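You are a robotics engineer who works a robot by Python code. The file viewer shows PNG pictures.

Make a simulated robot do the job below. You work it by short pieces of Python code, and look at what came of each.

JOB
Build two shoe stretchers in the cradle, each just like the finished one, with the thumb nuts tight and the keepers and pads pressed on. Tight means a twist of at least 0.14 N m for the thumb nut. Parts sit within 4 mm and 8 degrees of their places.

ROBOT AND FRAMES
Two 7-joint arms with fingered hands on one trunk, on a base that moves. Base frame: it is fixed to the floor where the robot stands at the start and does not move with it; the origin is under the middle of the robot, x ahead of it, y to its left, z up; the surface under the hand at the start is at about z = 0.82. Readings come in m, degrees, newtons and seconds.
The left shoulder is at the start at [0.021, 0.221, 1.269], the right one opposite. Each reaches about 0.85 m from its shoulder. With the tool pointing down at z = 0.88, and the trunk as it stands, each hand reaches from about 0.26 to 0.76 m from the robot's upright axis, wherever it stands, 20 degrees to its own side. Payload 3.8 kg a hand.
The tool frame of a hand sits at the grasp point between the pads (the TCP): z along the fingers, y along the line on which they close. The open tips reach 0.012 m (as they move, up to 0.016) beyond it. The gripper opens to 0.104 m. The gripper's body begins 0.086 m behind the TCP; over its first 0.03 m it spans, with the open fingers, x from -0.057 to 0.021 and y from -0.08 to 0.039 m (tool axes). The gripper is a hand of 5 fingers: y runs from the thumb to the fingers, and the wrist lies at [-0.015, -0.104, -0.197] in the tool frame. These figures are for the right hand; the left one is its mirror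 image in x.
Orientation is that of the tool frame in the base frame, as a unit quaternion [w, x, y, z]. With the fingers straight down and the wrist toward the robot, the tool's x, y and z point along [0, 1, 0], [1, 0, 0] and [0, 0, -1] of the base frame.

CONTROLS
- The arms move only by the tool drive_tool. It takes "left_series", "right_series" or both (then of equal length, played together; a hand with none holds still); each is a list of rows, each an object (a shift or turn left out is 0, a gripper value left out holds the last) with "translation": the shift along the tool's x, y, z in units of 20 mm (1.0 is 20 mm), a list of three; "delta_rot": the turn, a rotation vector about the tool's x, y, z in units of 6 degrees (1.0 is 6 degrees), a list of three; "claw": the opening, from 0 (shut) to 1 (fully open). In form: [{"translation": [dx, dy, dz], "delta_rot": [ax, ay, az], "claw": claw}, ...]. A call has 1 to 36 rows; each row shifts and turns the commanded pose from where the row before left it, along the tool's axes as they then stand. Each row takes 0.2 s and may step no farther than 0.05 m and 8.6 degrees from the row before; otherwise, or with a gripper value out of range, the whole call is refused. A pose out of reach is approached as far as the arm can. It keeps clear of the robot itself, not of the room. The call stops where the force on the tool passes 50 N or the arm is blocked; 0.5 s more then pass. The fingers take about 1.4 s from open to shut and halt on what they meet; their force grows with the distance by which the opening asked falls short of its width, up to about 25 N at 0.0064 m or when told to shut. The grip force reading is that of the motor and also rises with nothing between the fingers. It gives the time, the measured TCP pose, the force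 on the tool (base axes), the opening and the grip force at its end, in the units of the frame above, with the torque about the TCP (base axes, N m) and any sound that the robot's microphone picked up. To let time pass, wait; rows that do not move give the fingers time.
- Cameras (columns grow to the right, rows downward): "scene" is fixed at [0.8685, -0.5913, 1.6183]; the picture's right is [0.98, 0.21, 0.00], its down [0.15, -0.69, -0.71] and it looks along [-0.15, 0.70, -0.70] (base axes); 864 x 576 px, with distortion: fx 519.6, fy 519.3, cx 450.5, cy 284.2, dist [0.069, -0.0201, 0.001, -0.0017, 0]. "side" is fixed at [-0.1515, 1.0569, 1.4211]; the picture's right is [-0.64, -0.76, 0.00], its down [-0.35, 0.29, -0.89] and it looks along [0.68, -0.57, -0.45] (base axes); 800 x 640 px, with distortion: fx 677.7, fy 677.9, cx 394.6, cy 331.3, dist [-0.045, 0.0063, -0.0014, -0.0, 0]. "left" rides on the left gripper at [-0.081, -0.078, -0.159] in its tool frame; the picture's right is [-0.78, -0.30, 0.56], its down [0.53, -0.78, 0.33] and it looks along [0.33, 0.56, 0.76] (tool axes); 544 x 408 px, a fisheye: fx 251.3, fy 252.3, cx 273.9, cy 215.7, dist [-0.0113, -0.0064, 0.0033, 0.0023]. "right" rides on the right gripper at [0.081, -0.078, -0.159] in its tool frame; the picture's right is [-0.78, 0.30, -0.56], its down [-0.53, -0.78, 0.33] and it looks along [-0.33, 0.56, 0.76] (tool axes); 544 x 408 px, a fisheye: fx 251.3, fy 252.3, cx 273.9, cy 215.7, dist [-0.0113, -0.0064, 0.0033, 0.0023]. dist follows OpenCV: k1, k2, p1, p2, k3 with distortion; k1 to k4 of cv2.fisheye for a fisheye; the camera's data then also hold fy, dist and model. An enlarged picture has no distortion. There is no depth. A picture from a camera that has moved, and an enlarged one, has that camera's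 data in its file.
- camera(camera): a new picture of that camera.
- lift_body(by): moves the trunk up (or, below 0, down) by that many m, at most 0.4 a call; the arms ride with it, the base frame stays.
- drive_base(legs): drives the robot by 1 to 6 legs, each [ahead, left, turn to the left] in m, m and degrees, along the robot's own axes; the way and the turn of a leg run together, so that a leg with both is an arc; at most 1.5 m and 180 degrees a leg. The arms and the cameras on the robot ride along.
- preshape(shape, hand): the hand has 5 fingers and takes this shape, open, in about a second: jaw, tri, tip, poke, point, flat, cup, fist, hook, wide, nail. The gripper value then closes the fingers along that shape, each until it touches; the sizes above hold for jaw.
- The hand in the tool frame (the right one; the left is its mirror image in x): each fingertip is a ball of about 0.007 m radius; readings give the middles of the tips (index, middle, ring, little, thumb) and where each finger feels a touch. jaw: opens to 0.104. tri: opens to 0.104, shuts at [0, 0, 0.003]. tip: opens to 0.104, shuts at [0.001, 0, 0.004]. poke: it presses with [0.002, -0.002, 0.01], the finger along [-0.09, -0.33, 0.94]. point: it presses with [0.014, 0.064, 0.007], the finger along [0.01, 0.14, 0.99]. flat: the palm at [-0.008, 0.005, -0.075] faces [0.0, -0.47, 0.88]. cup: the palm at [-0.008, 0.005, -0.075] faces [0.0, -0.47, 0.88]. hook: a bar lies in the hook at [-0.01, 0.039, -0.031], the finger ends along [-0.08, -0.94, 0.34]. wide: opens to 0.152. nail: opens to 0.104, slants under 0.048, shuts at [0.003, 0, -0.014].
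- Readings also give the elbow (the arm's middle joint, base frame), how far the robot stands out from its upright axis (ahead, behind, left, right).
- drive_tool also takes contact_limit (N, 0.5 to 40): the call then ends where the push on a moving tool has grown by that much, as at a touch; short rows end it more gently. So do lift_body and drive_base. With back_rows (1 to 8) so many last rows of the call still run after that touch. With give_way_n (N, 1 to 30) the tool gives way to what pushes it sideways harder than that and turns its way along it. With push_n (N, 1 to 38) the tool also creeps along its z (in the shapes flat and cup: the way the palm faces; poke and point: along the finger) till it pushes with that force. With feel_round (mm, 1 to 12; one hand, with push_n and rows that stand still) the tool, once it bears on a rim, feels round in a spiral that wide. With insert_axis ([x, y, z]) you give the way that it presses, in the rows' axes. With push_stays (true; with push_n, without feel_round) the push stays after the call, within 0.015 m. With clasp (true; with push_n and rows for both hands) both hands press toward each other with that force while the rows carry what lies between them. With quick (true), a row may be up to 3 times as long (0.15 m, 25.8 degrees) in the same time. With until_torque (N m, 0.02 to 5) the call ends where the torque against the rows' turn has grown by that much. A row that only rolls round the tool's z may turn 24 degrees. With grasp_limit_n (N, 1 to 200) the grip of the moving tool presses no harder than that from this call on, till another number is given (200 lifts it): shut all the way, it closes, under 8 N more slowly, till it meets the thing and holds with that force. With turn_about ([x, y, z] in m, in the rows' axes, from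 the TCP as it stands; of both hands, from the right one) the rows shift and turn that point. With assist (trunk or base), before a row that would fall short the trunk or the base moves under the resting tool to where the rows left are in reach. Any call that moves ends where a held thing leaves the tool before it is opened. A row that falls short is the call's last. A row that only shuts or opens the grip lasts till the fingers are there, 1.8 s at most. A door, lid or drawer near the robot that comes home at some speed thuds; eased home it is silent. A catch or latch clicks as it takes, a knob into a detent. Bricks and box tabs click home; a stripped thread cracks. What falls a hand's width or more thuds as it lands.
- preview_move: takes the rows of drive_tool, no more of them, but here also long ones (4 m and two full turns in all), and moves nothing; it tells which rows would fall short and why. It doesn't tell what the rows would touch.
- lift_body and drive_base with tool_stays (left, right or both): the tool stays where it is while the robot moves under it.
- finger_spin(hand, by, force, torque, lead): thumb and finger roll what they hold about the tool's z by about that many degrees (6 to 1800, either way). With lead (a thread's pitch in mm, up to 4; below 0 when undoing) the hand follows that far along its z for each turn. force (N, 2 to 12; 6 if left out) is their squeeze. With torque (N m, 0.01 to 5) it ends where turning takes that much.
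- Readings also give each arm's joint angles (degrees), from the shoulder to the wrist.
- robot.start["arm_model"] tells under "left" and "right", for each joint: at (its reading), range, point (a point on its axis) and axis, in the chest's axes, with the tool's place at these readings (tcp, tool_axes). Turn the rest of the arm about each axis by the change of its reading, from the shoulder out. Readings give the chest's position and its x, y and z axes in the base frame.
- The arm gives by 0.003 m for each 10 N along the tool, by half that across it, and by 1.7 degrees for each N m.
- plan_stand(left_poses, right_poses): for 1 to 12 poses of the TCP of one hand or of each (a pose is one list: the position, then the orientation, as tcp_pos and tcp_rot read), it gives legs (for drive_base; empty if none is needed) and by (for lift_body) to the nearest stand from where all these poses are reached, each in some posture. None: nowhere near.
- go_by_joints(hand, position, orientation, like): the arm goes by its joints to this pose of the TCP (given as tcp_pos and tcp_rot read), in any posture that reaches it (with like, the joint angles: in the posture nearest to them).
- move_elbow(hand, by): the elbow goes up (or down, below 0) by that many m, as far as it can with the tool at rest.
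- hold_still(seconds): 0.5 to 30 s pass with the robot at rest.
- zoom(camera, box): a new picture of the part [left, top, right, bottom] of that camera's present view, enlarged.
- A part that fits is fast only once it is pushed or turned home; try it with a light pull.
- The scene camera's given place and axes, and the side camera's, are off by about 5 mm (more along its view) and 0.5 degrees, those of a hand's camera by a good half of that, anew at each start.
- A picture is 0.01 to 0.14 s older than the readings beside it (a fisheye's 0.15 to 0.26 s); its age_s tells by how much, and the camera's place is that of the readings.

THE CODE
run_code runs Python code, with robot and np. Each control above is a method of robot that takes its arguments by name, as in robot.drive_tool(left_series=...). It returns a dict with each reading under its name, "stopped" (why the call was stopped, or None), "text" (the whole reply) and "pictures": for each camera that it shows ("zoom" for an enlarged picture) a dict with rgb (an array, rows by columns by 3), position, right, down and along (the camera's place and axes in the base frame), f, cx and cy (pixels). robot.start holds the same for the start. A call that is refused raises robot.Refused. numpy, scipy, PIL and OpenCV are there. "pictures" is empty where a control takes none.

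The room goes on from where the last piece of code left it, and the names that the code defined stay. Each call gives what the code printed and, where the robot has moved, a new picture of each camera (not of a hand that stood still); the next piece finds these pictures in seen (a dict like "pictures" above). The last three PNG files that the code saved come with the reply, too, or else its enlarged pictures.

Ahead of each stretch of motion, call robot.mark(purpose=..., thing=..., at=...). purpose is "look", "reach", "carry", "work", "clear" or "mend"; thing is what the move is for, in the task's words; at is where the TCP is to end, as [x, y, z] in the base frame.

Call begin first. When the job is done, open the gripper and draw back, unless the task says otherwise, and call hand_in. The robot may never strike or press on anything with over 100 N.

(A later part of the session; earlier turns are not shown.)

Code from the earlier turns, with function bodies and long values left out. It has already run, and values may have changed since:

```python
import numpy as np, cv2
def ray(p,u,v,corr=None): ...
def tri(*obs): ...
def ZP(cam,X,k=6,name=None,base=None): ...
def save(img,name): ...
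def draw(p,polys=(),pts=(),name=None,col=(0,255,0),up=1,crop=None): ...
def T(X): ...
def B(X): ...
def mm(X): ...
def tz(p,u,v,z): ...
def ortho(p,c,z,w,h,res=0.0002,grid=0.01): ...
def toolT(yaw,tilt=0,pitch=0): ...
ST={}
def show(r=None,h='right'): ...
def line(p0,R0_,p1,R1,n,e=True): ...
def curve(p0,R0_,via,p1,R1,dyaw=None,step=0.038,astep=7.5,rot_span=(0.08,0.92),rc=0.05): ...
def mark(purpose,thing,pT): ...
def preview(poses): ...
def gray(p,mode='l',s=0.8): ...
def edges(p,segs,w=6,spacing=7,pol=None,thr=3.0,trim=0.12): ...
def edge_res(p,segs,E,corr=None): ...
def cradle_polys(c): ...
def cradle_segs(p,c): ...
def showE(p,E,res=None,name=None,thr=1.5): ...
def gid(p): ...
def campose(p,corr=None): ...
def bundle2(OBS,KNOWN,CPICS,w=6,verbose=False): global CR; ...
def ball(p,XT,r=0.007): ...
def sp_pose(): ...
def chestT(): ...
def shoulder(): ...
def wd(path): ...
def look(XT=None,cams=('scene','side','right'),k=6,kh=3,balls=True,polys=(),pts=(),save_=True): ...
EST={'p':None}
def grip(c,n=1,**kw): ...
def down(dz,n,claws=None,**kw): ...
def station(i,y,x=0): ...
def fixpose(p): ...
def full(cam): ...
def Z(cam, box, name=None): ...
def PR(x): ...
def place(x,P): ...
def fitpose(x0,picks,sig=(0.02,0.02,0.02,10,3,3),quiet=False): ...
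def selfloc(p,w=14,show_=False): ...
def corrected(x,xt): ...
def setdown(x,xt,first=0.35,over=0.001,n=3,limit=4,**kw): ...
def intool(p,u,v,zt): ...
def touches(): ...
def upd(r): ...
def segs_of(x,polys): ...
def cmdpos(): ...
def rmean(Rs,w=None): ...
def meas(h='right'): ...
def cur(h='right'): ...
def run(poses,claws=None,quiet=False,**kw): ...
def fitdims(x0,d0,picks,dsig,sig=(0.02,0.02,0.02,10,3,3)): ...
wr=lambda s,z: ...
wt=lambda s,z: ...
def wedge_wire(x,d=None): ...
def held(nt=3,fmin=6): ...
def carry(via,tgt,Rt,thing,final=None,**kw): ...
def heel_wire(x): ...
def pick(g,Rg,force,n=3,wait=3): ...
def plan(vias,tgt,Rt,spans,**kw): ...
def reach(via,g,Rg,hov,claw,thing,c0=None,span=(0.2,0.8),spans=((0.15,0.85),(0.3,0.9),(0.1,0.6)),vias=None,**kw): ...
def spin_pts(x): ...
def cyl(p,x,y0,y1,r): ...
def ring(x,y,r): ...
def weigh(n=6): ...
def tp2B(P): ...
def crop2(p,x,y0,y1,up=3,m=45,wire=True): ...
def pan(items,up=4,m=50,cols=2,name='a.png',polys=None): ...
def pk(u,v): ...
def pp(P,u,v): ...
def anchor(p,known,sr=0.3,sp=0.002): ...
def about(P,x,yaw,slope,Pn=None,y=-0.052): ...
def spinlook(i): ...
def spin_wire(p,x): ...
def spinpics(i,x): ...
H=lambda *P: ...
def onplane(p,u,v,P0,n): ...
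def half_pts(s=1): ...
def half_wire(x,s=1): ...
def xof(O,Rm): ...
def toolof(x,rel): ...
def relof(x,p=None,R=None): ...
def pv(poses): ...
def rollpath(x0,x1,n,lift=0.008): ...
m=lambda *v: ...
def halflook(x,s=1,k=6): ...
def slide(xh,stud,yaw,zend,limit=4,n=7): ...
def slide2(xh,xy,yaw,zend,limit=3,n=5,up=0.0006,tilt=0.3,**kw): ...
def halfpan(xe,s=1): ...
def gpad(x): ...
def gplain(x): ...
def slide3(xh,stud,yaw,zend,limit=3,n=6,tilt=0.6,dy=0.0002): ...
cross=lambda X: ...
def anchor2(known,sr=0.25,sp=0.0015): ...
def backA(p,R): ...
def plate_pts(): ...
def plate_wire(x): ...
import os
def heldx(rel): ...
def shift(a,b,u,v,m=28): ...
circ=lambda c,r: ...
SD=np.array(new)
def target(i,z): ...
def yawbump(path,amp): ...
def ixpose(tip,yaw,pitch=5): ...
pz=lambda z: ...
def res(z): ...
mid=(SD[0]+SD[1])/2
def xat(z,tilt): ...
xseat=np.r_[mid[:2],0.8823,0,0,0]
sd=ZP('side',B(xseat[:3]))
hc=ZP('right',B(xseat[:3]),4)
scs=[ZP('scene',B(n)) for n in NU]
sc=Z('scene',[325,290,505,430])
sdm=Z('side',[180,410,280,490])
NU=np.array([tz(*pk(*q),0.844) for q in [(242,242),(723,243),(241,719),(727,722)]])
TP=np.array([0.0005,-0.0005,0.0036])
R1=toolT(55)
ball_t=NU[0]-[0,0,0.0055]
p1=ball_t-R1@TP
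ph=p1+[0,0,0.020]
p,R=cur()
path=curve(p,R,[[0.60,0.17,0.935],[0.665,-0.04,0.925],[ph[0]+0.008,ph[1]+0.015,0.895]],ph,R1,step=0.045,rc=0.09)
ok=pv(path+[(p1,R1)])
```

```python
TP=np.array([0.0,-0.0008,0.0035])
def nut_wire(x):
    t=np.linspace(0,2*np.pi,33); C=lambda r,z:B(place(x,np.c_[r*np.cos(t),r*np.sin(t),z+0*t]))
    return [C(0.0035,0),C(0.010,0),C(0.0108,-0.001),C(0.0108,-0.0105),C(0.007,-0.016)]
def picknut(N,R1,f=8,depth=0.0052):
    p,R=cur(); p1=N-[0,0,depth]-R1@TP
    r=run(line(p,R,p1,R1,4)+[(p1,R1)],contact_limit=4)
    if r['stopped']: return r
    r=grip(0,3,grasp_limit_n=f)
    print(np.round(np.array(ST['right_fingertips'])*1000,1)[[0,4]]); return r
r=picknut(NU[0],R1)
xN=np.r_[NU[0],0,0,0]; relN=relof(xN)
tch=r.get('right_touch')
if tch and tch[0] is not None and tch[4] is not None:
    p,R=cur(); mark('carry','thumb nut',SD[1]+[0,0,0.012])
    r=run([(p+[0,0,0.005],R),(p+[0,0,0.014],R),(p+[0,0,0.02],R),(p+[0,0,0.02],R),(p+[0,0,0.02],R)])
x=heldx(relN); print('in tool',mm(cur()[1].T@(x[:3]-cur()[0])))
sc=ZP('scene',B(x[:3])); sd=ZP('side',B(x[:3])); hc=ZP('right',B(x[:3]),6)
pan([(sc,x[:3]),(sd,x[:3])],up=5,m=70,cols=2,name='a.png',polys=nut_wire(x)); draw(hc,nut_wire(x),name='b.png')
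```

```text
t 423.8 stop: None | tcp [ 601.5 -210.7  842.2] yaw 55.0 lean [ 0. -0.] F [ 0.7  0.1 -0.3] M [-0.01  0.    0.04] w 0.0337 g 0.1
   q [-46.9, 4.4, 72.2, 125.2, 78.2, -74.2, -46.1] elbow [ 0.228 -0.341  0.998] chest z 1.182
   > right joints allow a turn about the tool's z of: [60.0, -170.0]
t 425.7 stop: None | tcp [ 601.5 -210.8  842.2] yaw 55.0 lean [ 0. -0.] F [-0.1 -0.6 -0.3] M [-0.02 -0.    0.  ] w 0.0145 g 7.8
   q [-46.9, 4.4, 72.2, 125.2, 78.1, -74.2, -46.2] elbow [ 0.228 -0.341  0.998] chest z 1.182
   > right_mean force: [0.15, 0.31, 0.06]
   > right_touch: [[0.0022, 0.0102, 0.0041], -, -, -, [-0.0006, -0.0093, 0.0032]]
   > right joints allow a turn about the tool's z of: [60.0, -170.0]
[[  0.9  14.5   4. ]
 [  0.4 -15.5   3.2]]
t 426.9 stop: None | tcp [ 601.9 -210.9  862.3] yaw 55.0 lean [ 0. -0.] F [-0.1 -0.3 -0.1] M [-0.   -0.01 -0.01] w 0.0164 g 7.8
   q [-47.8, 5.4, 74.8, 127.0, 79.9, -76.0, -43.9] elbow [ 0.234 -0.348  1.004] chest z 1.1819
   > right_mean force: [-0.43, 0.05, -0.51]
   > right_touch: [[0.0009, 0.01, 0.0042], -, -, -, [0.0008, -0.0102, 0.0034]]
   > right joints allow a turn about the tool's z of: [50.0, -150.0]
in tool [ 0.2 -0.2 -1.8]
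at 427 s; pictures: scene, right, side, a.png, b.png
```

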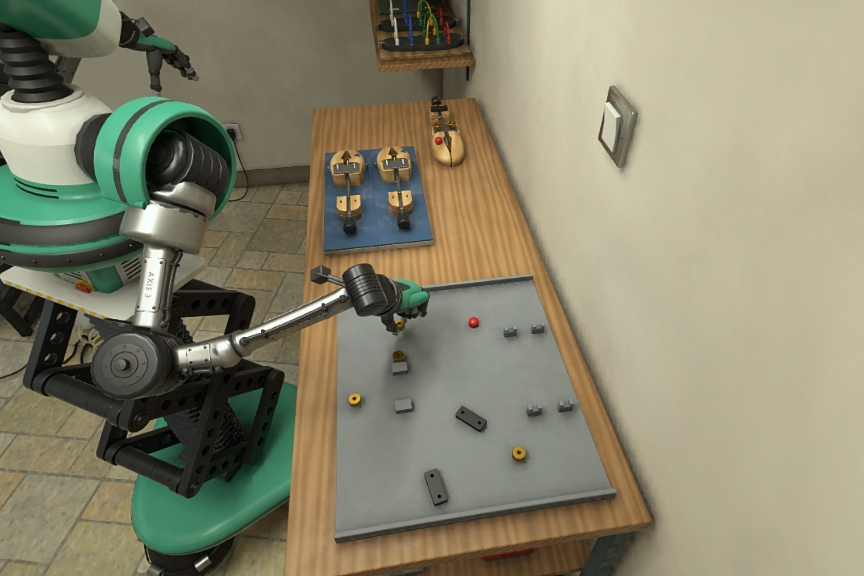

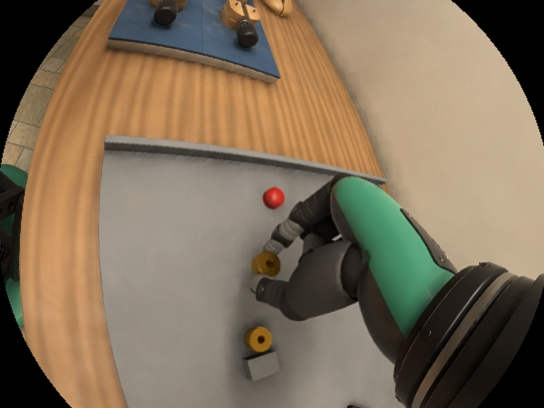

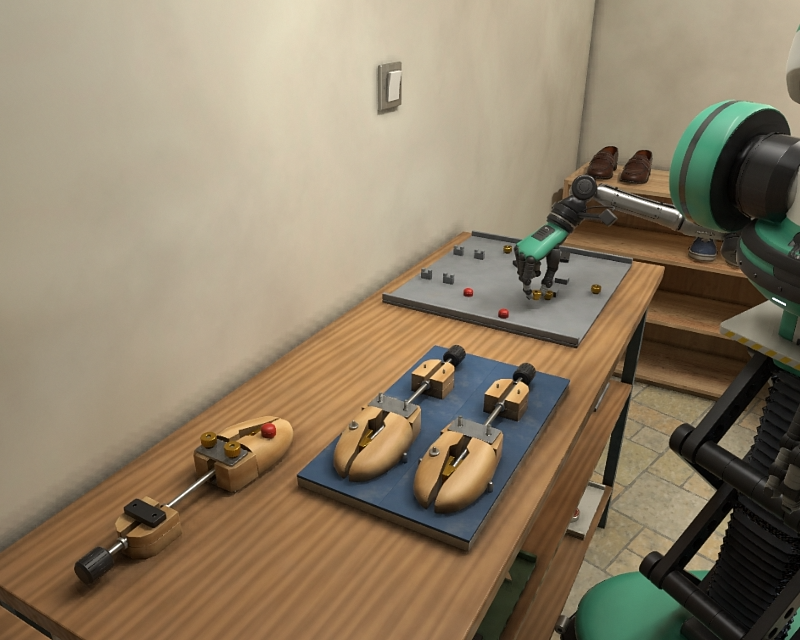

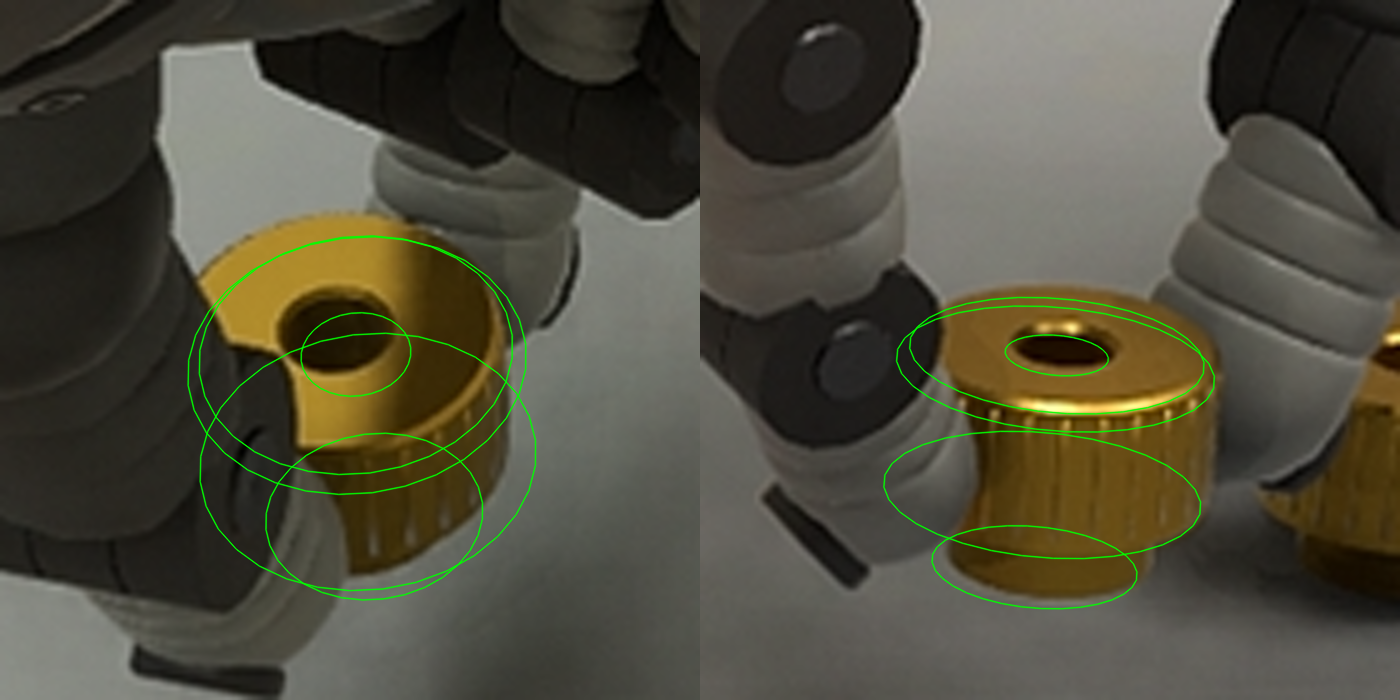

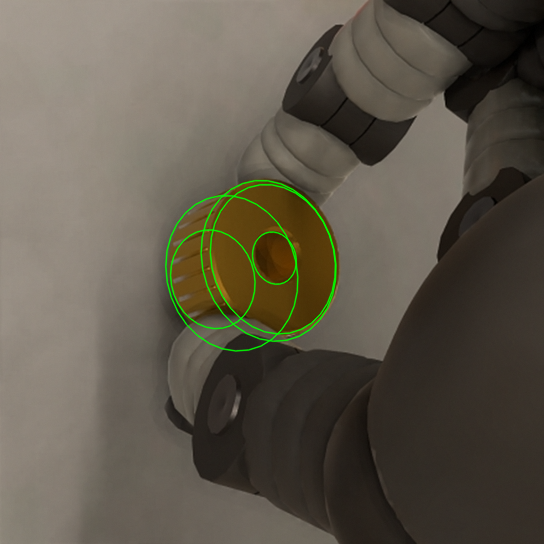

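```python
X,e=tri(pk(337,329),pk(1065,346)); x[:3]=T(X); print(mm(x[:3]),e); relN=relof(x)
p,R=cur(); print('in tool',mm(R.T@(x[:3]-p)))
xt=np.r_[SD[1][:2],0.9175,0,0,0]; p1,R1=toolof(xt,relN)
path=curve(p,R,[[0.612,-0.19,0.905],[0.665,-0.04,0.93],[0.61,0.17,0.935],[p1[0]+0.005,p1[1]-0.02,0.932]],p1,R1,step=0.042,rc=0.09)
print(len(path),wd(path))
if pv(path+[(p1-[0,0,0.02],R1)]): r=run(path+[path[-1]]*2)
def looknut(x,k=None):
    global sc,sd,hc
    sc=ZP('scene',B(x[:3]-[0,0,0.008])); sd=ZP('side',B(x[:3]-[0,0,0.008])); hc=ZP('right',B(x[:3]-[0,0,0.008]),6)
    c=x[:3]-[0,0,0.010]
    pan([(sc,c),(sd,c)],up=5,m=75,cols=2,name='a.png',polys=nut_wire(x)+[circ(s,0.002) for s in SD]); draw(hc,nut_wire(x)+[circ(s,0.002) for s in SD],name='b.png')
x=heldx(relN); looknut(x)
```

```text
[ 600.6 -209.9  865.4] [0.05, 0.05]
in tool [ 1.6  0.2 -3.1]
18 [0.33 0.32 0.31 0.31 0.31 0.31 0.31 0.3  0.3  0.31 0.31 0.32 0.34 0.35 0.36 0.37 0.39 0.4 ]
preview(20): every row is in reach
t 431.4 stop: None | tcp [536.  320.4 914.9] yaw 55.0 lean [ 0.1 -0. ] F [1.  0.3 0.9] M [ 0.    0.   -0.02] w 0.0165 g 8.0
   q [41.8, 39.7, -35.3, 111.7, 29.1, -87.0, 43.3] elbow [ 0.535 -0.078  1.001] chest z 1.1829
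   > right_mean force: [0.12, 0.68, -0.31]
   > right_touch: [[0.0016, 0.0103, 0.0042], -, -, -, [-0.0002, -0.0112, 0.0043]]
   > right joints allow a turn about the tool's z of: [130.0, -200.0]
at 431 s; pictures: scene, right, side, a.png, b.png
```

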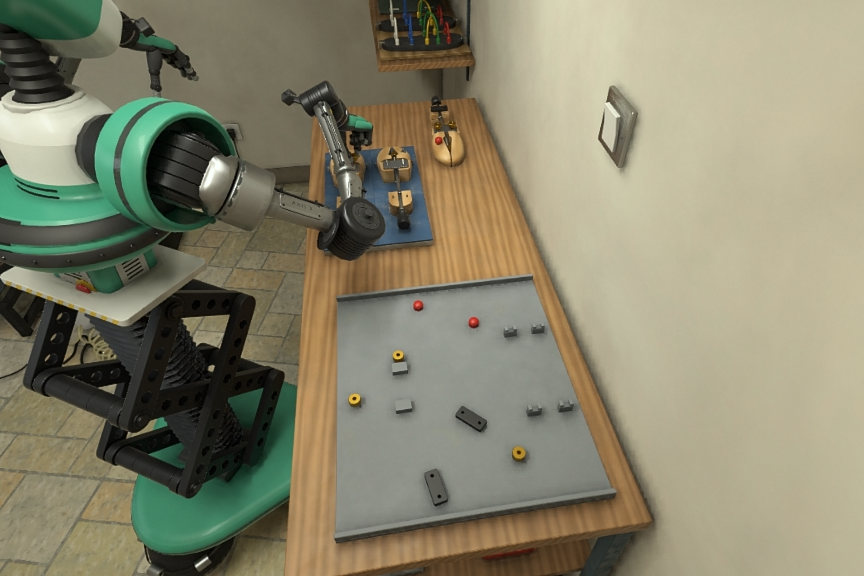

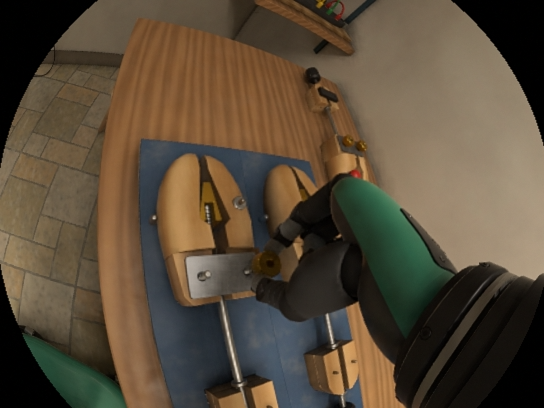

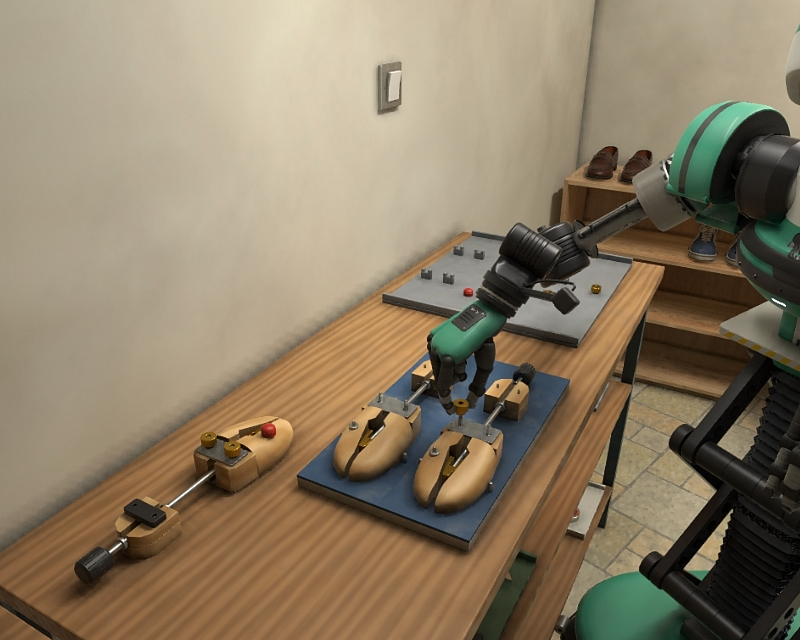

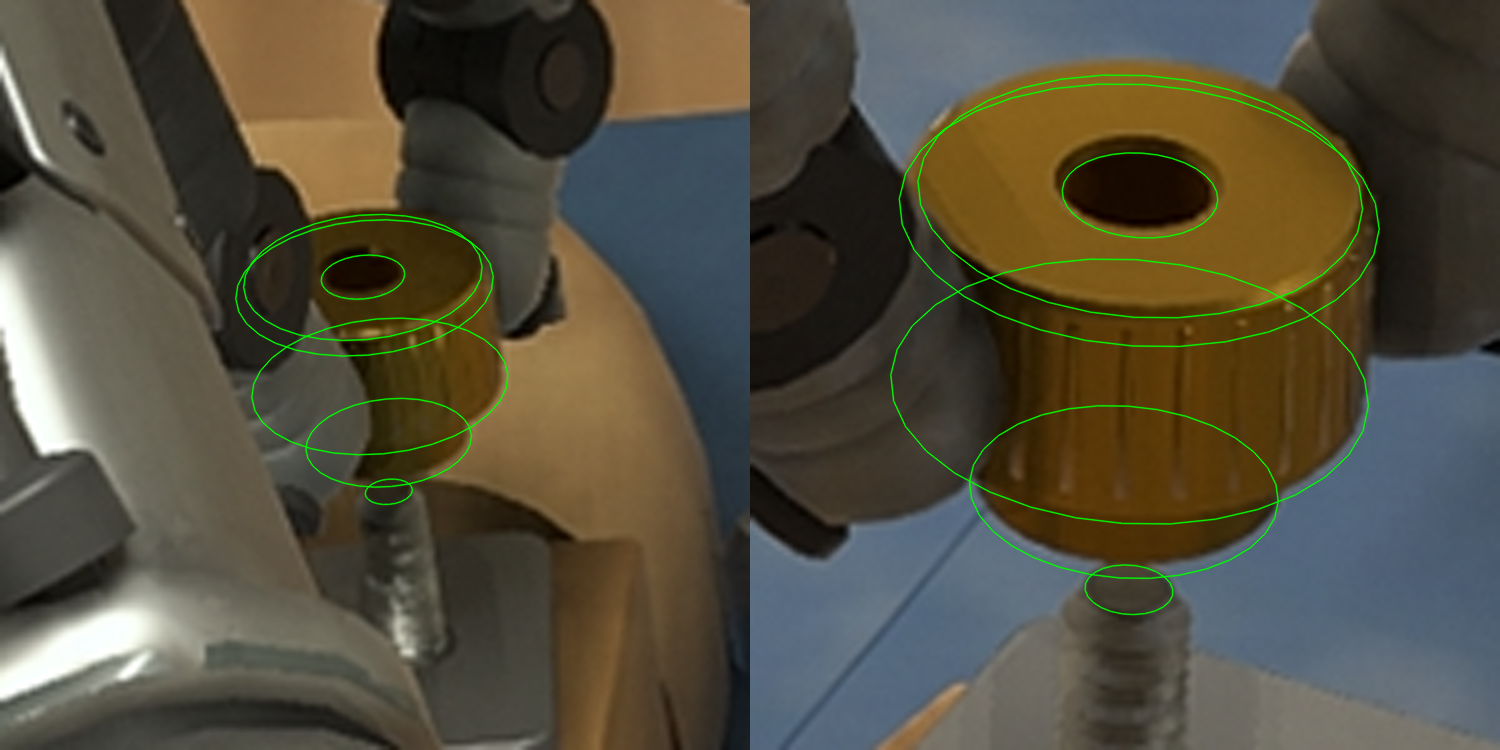

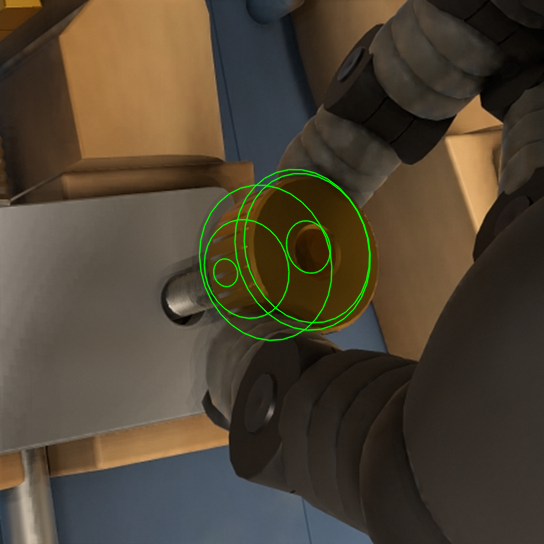

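```python
X,e=tri(pk(360,270),pk(1139,183)); X=T(X); S1=tz(*pk(1127,587),0.8971); print(mm(X),e,mm(S1),mm(SD[1]))
x=np.r_[X,0,0,0]; relN=relof(x)
tg=(S1+SD[1])/2
path=[toolof(np.r_[tg[:2],z,0,0,0],relN) for z in (0.9165,0.914,0.912,0.910,0.908,0.906,0.904,0.902,0.900)]
r=run(path,contact_limit=2.5)
x=heldx(relN); print(mm(x[:3])); looknut(x)
```

```text
[534.7 321.5 918.7] [0.08, 0.08] [534.3 321.6 897.1] [534.1 321.8 897.1]
t 434.0 stop: stopped in row 9 (right hand): the force on the tool changed by as much as was asked; the commanded pose now lies on the row's line, as far along as the tool got | tcp [535.9 322.2 898.8] yaw 55.0 lean [ 0. -0.] F [ 0.6 -0.4  2. ] M [0.02 0.07 0.03] w 0.0171 g 8.2
   q [40.1, 39.6, -35.9, 110.9, 27.6, -84.6, 43.6] elbow [ 0.532 -0.083  0.995] chest z 1.1829
   > right_touch: [[0.0007, 0.0104, 0.004], -, -, -, [-0.0012, -0.0095, 0.0028]]
   > right joints allow a turn about the tool's z of: [50.0, -200.0]
   > stopped in row 9 (right hand): the force on the tool changed by as much as was asked; the commanded pose now lies on the row's line, as far along as the tool got
[534.6 323.3 902.6]
at 434 s; pictures: scene, right, side, a.png, b.png
```

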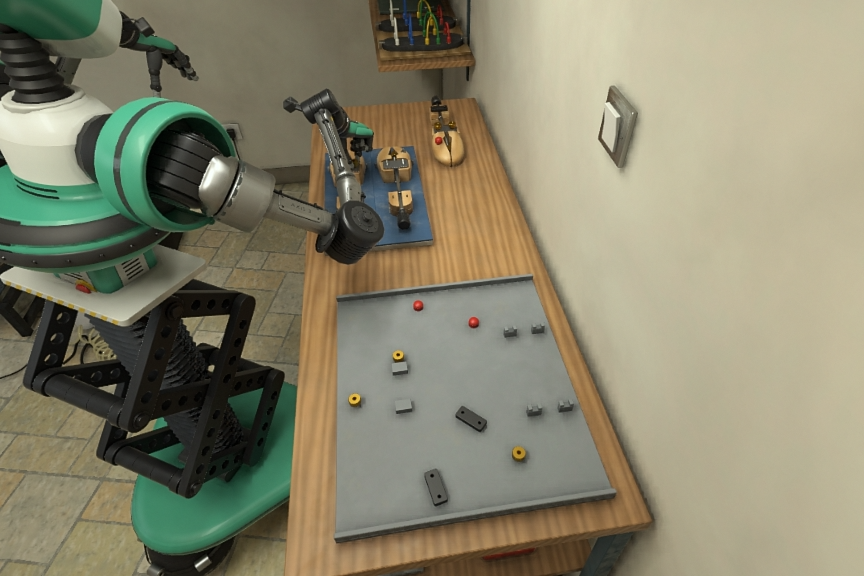

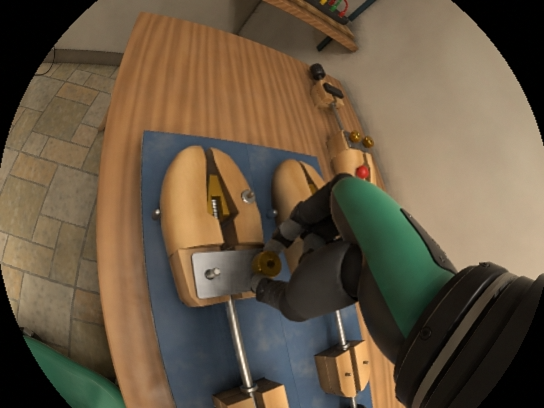

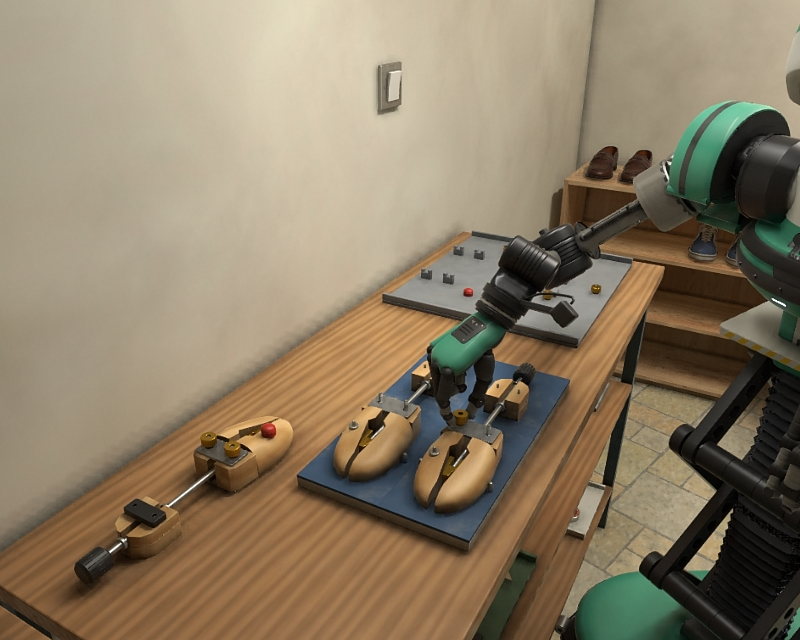

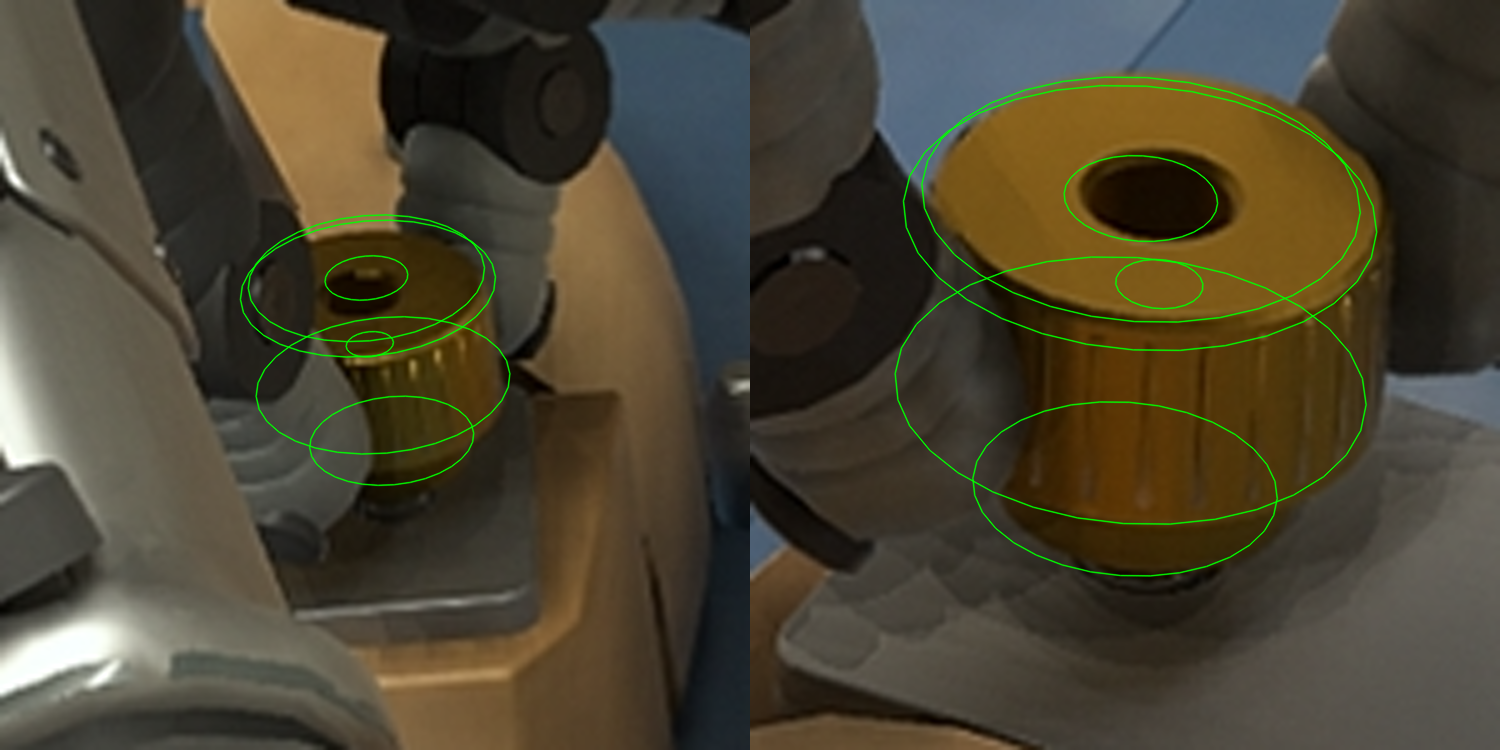

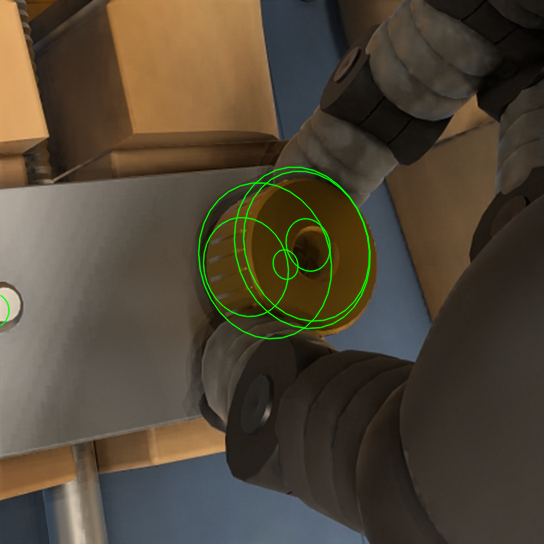

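```python
X,e=tri(pk(363,289),pk(1161,194)); X=T(X); print(mm(X),e); z0=X[2]
mark('work','thumb nut',cur()[0]-[0,0,0.0037])
r=upd(robot.finger_spin(hand='right',by=720,force=6,torque=0.22,lead=1.0)); EST['p']=None; EST['R']=None; show(r)
print(np.round(np.array(ST['right_fingertips'])*1000,1)[[0,4]])
x=np.r_[X,0,0,0]; looknut(x)
```

```text
[534.2 322.1 902.2] [0.08, 0.08]
t 466.1 stop: None | tcp [536.3 321.  897.1] yaw 55.1 lean [ 0.1 -0. ] F [ 0.5 -0.4  0.3] M [-0.   -0.03 -0.01] w 0.0263 g 0.0
   q [39.9, 39.6, -36.0, 110.8, 27.5, -84.4, 43.6] elbow [ 0.531 -0.082  0.996] chest z 1.1829
   > fingers rolled: 718.0
   > strokes: 16
[[  4.8  17.8   3.9]
 [ -4.5 -18.8   2.4]]
at 466 s; pictures: scene, right, side, a.png, b.png
```

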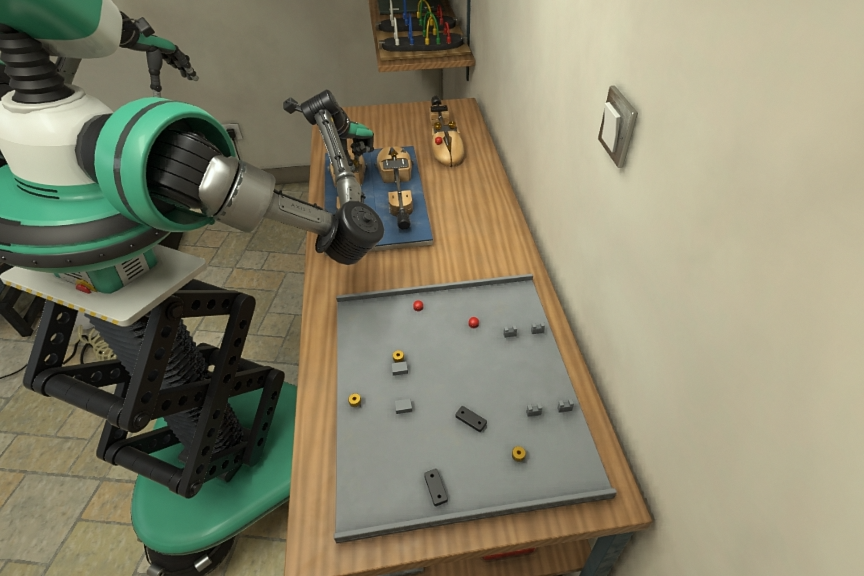

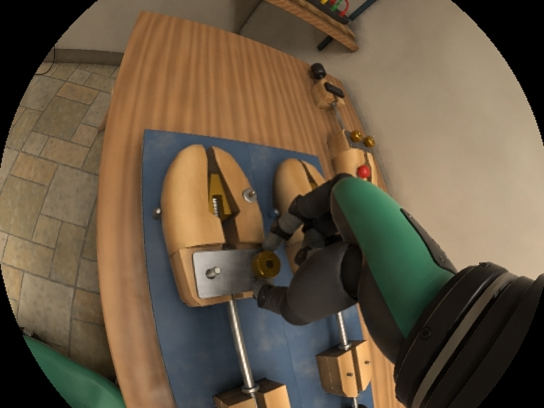

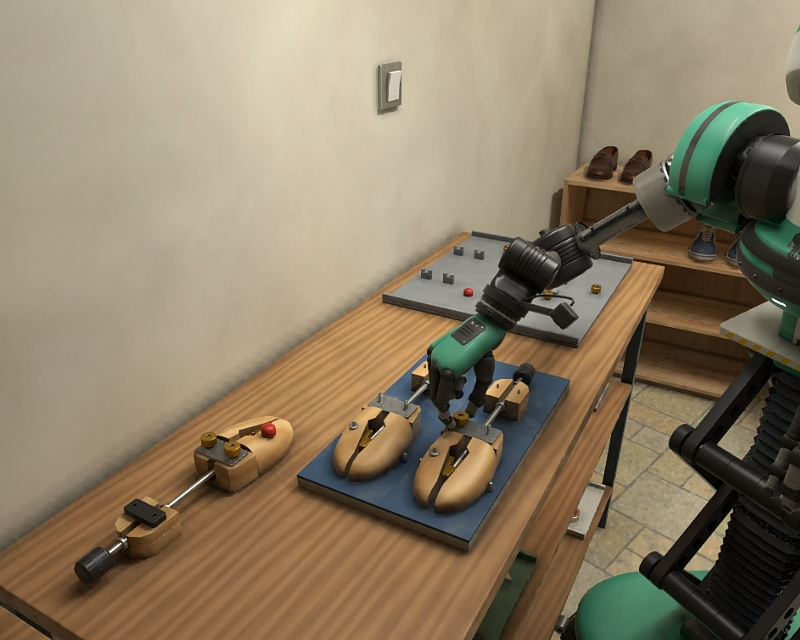

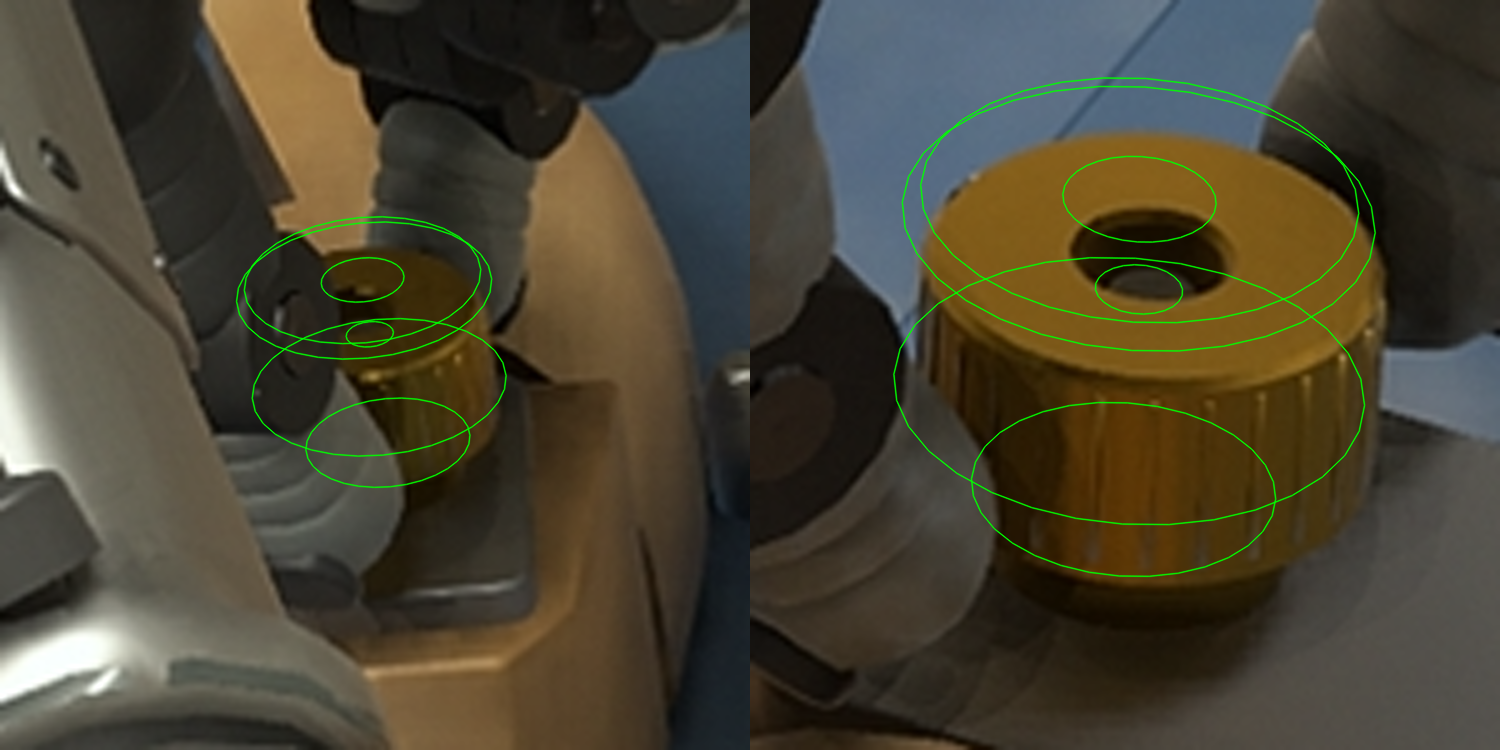

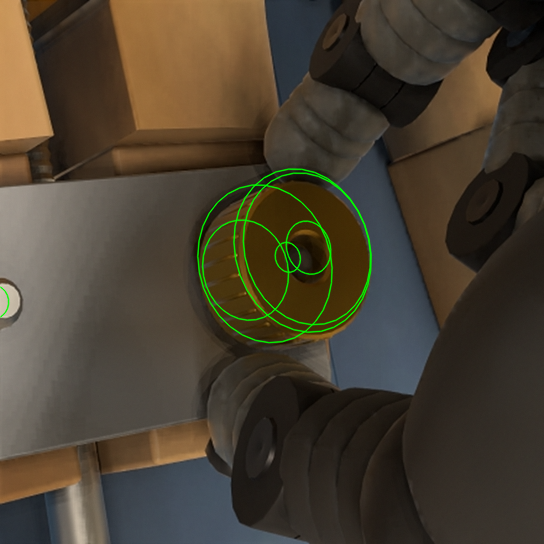

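```python
def zon(p,u,v,S):
    """height at which a ray passes the upright line through S"""
    o,d=ray(p,u,v); o,d=T(o),T(d); t=((S[:2]-o[:2])@d[:2])/(d[:2]@d[:2]); X=o+t*d; return X
print(mm(zon(*pk(1153,254),SD[1])))
r=upd(robot.finger_spin(hand='right',by=540,force=6,torque=0.22,lead=1.5)); EST['p']=None; EST['R']=None; show(r)
print(np.round(np.array(ST['right_fingertips'])*1000,1)[[0,4]])
x=np.r_[SD[1][:2],0.8983,0,0,0]; looknut(x)
```

```text
[533.6 321.6 899.1]
t 534.6 stop: None | tcp [532.3 314.2 890.7] yaw 68.9 lean [-4.7 -1. ] F [-0.1  0.1  0.6] M [ 0.   -0.04  0.02] w 0.0718 g 0.1
   q [31.1, 41.8, -29.0, 114.5, 30.5, -74.0, 28.5] elbow [ 0.525 -0.114  0.983] chest z 1.1829
   > right_mean force: [0.15, -0.58, 1.08]
   > fingers rolled: 540.0
   > strokes: 13
[[ -0.6  42.5   3.8]
 [  0.3 -44.1   3.1]]
at 535 s; pictures: scene, right, side, a.png, b.png
```

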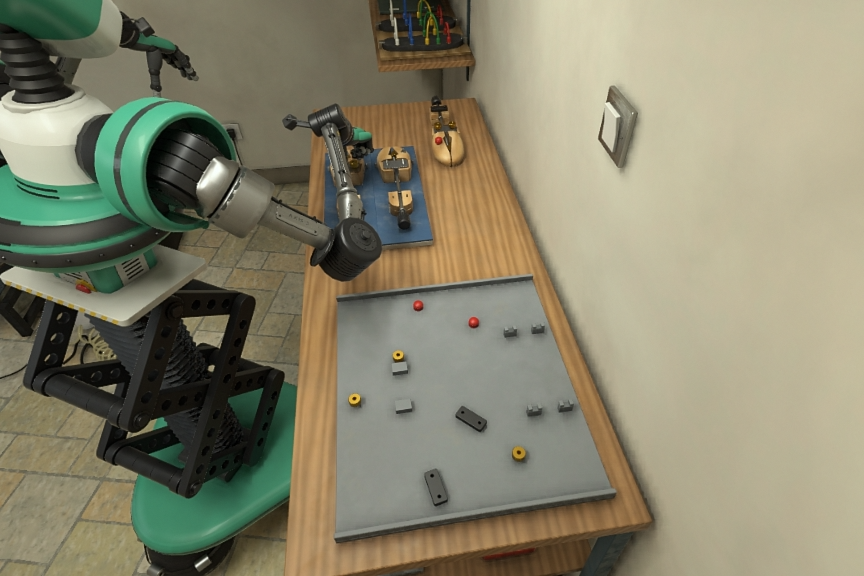

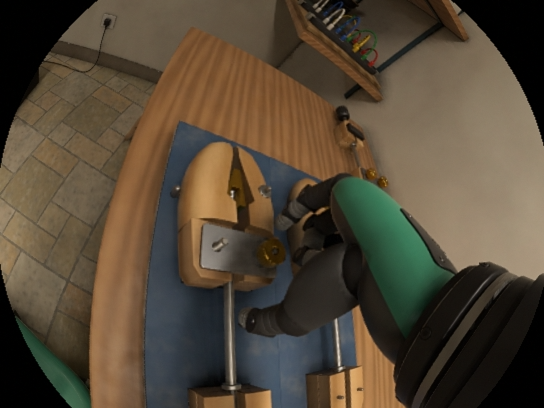

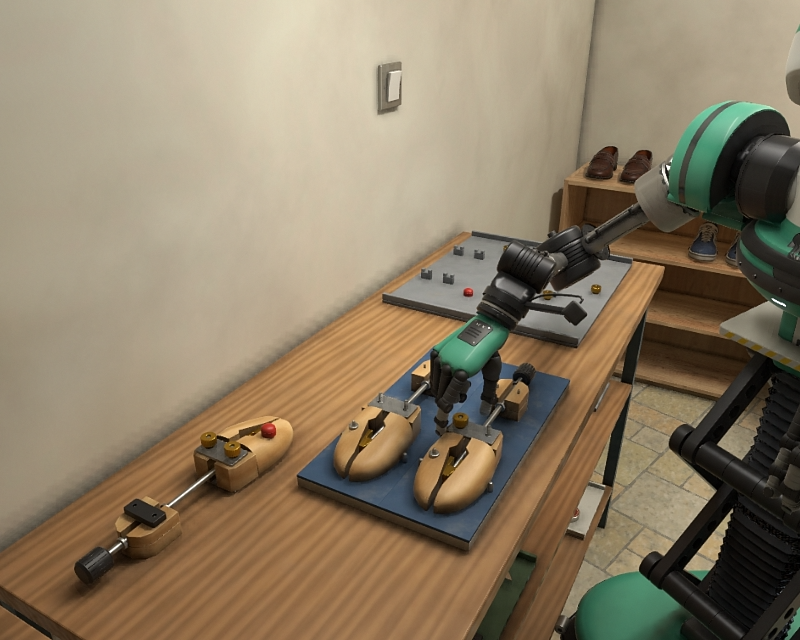

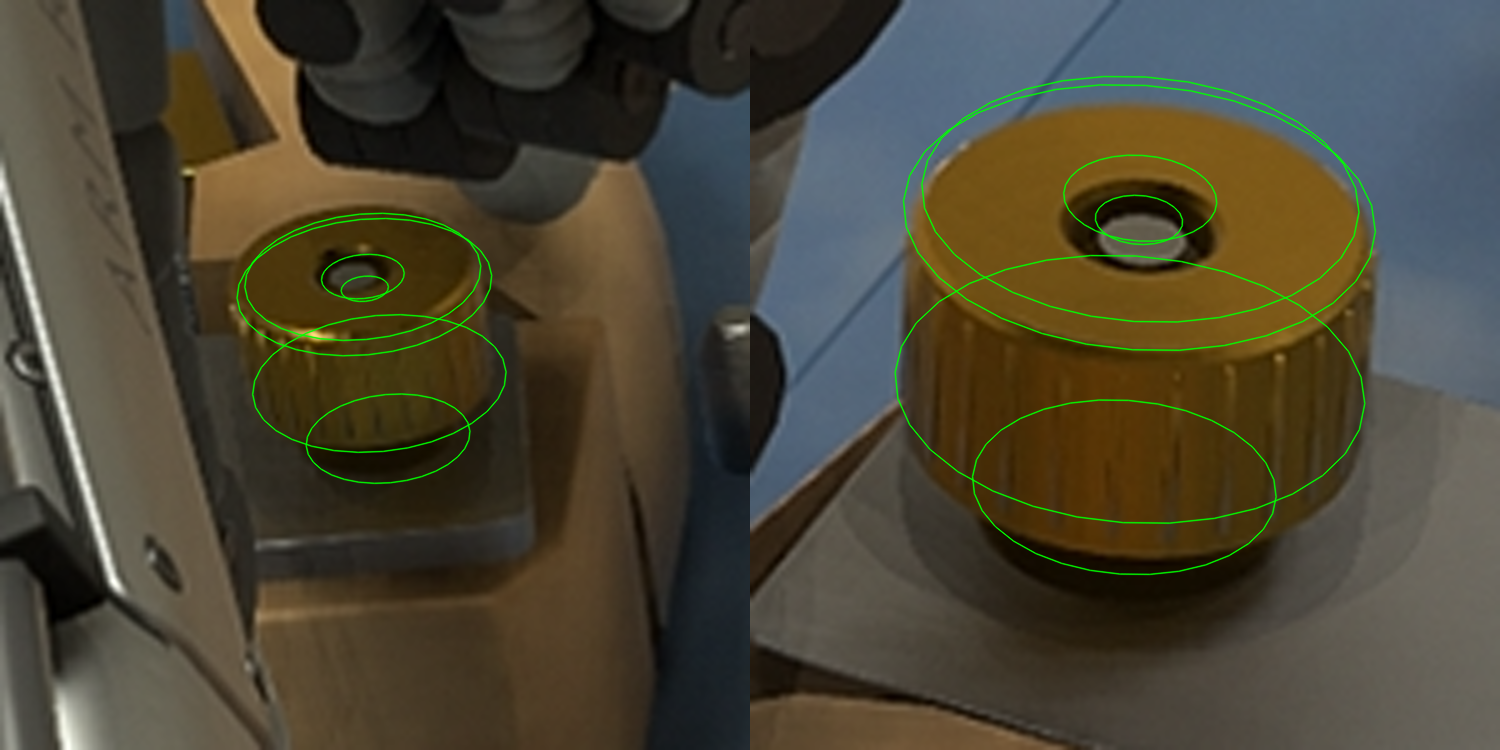

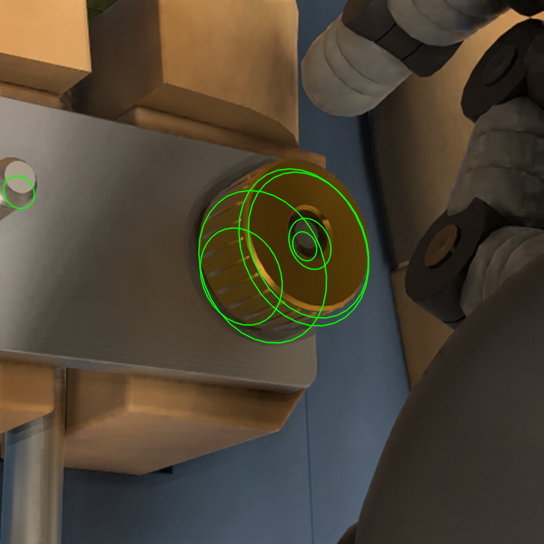

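```python
print(r['text'])
a=ZP('side',B([0.513,0.335,0.87]),5); save(a['rgb'],'a.png')
b=ZP('right',B([0.513,0.335,0.875]),2); save(cv2.resize(b['rgb'],None,fx=2,fy=2,interpolation=cv2.INTER_CUBIC),'b.png')
print(mm(T(tri(pk(355,274),pk(1142,237))[0])),mm(T(tri(pk(355,267),pk(1140,225))[0])))
draw(a,plate_wire(xseat)+[circ(s,0.002) for s in SD],name='c.png')
```

```text
clock: 534.6
left_tcp_pos: [-0.036, 0.4816, 1.0556]
left_tcp_rot: [-0.001, 0.093, 0.996, 0.0]
left_force: [0.0, -0.3, 1.0]
left_mean force: [0.01, 0.14, -0.02]
left_moment: [-0.01, -0.01, 0.01]
left_gripper_width: 0.1035
left_grasp_force: 0.0
left_shape: jaw
left_fingertips: [[-0.0065, 0.0586, 0.0034], [0.0115, 0.0587, 0.0041], [0.0285, 0.0601, 0.0], [0.0426, 0.0576, -0.0191], [0.0, -0.0591, 0.0018]]
left_joint angles: [42.1, 41.9, -12.3, 130.5, 43.9, -111.3, 36.3]
left_elbow: [-0.2679, 0.2654, 1.0136]
right_tcp_pos: [0.3839, 0.4844, 0.8907]
right_tcp_rot: [0.008, 0.0, 0.999, 0.041]
right_force: [-0.1, 0.1, 0.6]
right_mean force: [0.15, -0.58, 1.08]
right_moment: [0.02, -0.04, 0.02]
right_gripper_width: 0.0718
right_grasp_force: 0.1
right_shape: tip
right_fingertips: [[-0.0006, 0.0425, 0.0038], [-0.0076, -0.0048, -0.0466], [-0.0255, -0.0065, -0.0556], [-0.0357, -0.0075, -0.0626], [0.0003, -0.0441, 0.0031]]
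right_joint angles: [31.1, 41.8, -29.0, 114.5, 30.5, -74.0, 28.5]
right_elbow: [0.5308, 0.0822, 0.9834]
trunk travel left (down, up): [-0.254, 0.203]
robot x, y, heading: [0.1025, -0.0043, 79.5]
stands out: [0.585, 0.357, 0.489, 0.484]
chest position: [0.1041, -0.0017, 1.1829]
chest axes: [[0.1835, 0.9769, -0.1092], [-0.9828, 0.1846, 0.0], [0.0201, 0.1073, 0.994]]
fingers rolled: 540.0
strokes: 13
[533.3 323.5 897.5] [533.4 323.5 898.1]
at 535 s; pictures: a.png, b.png, c.png
```

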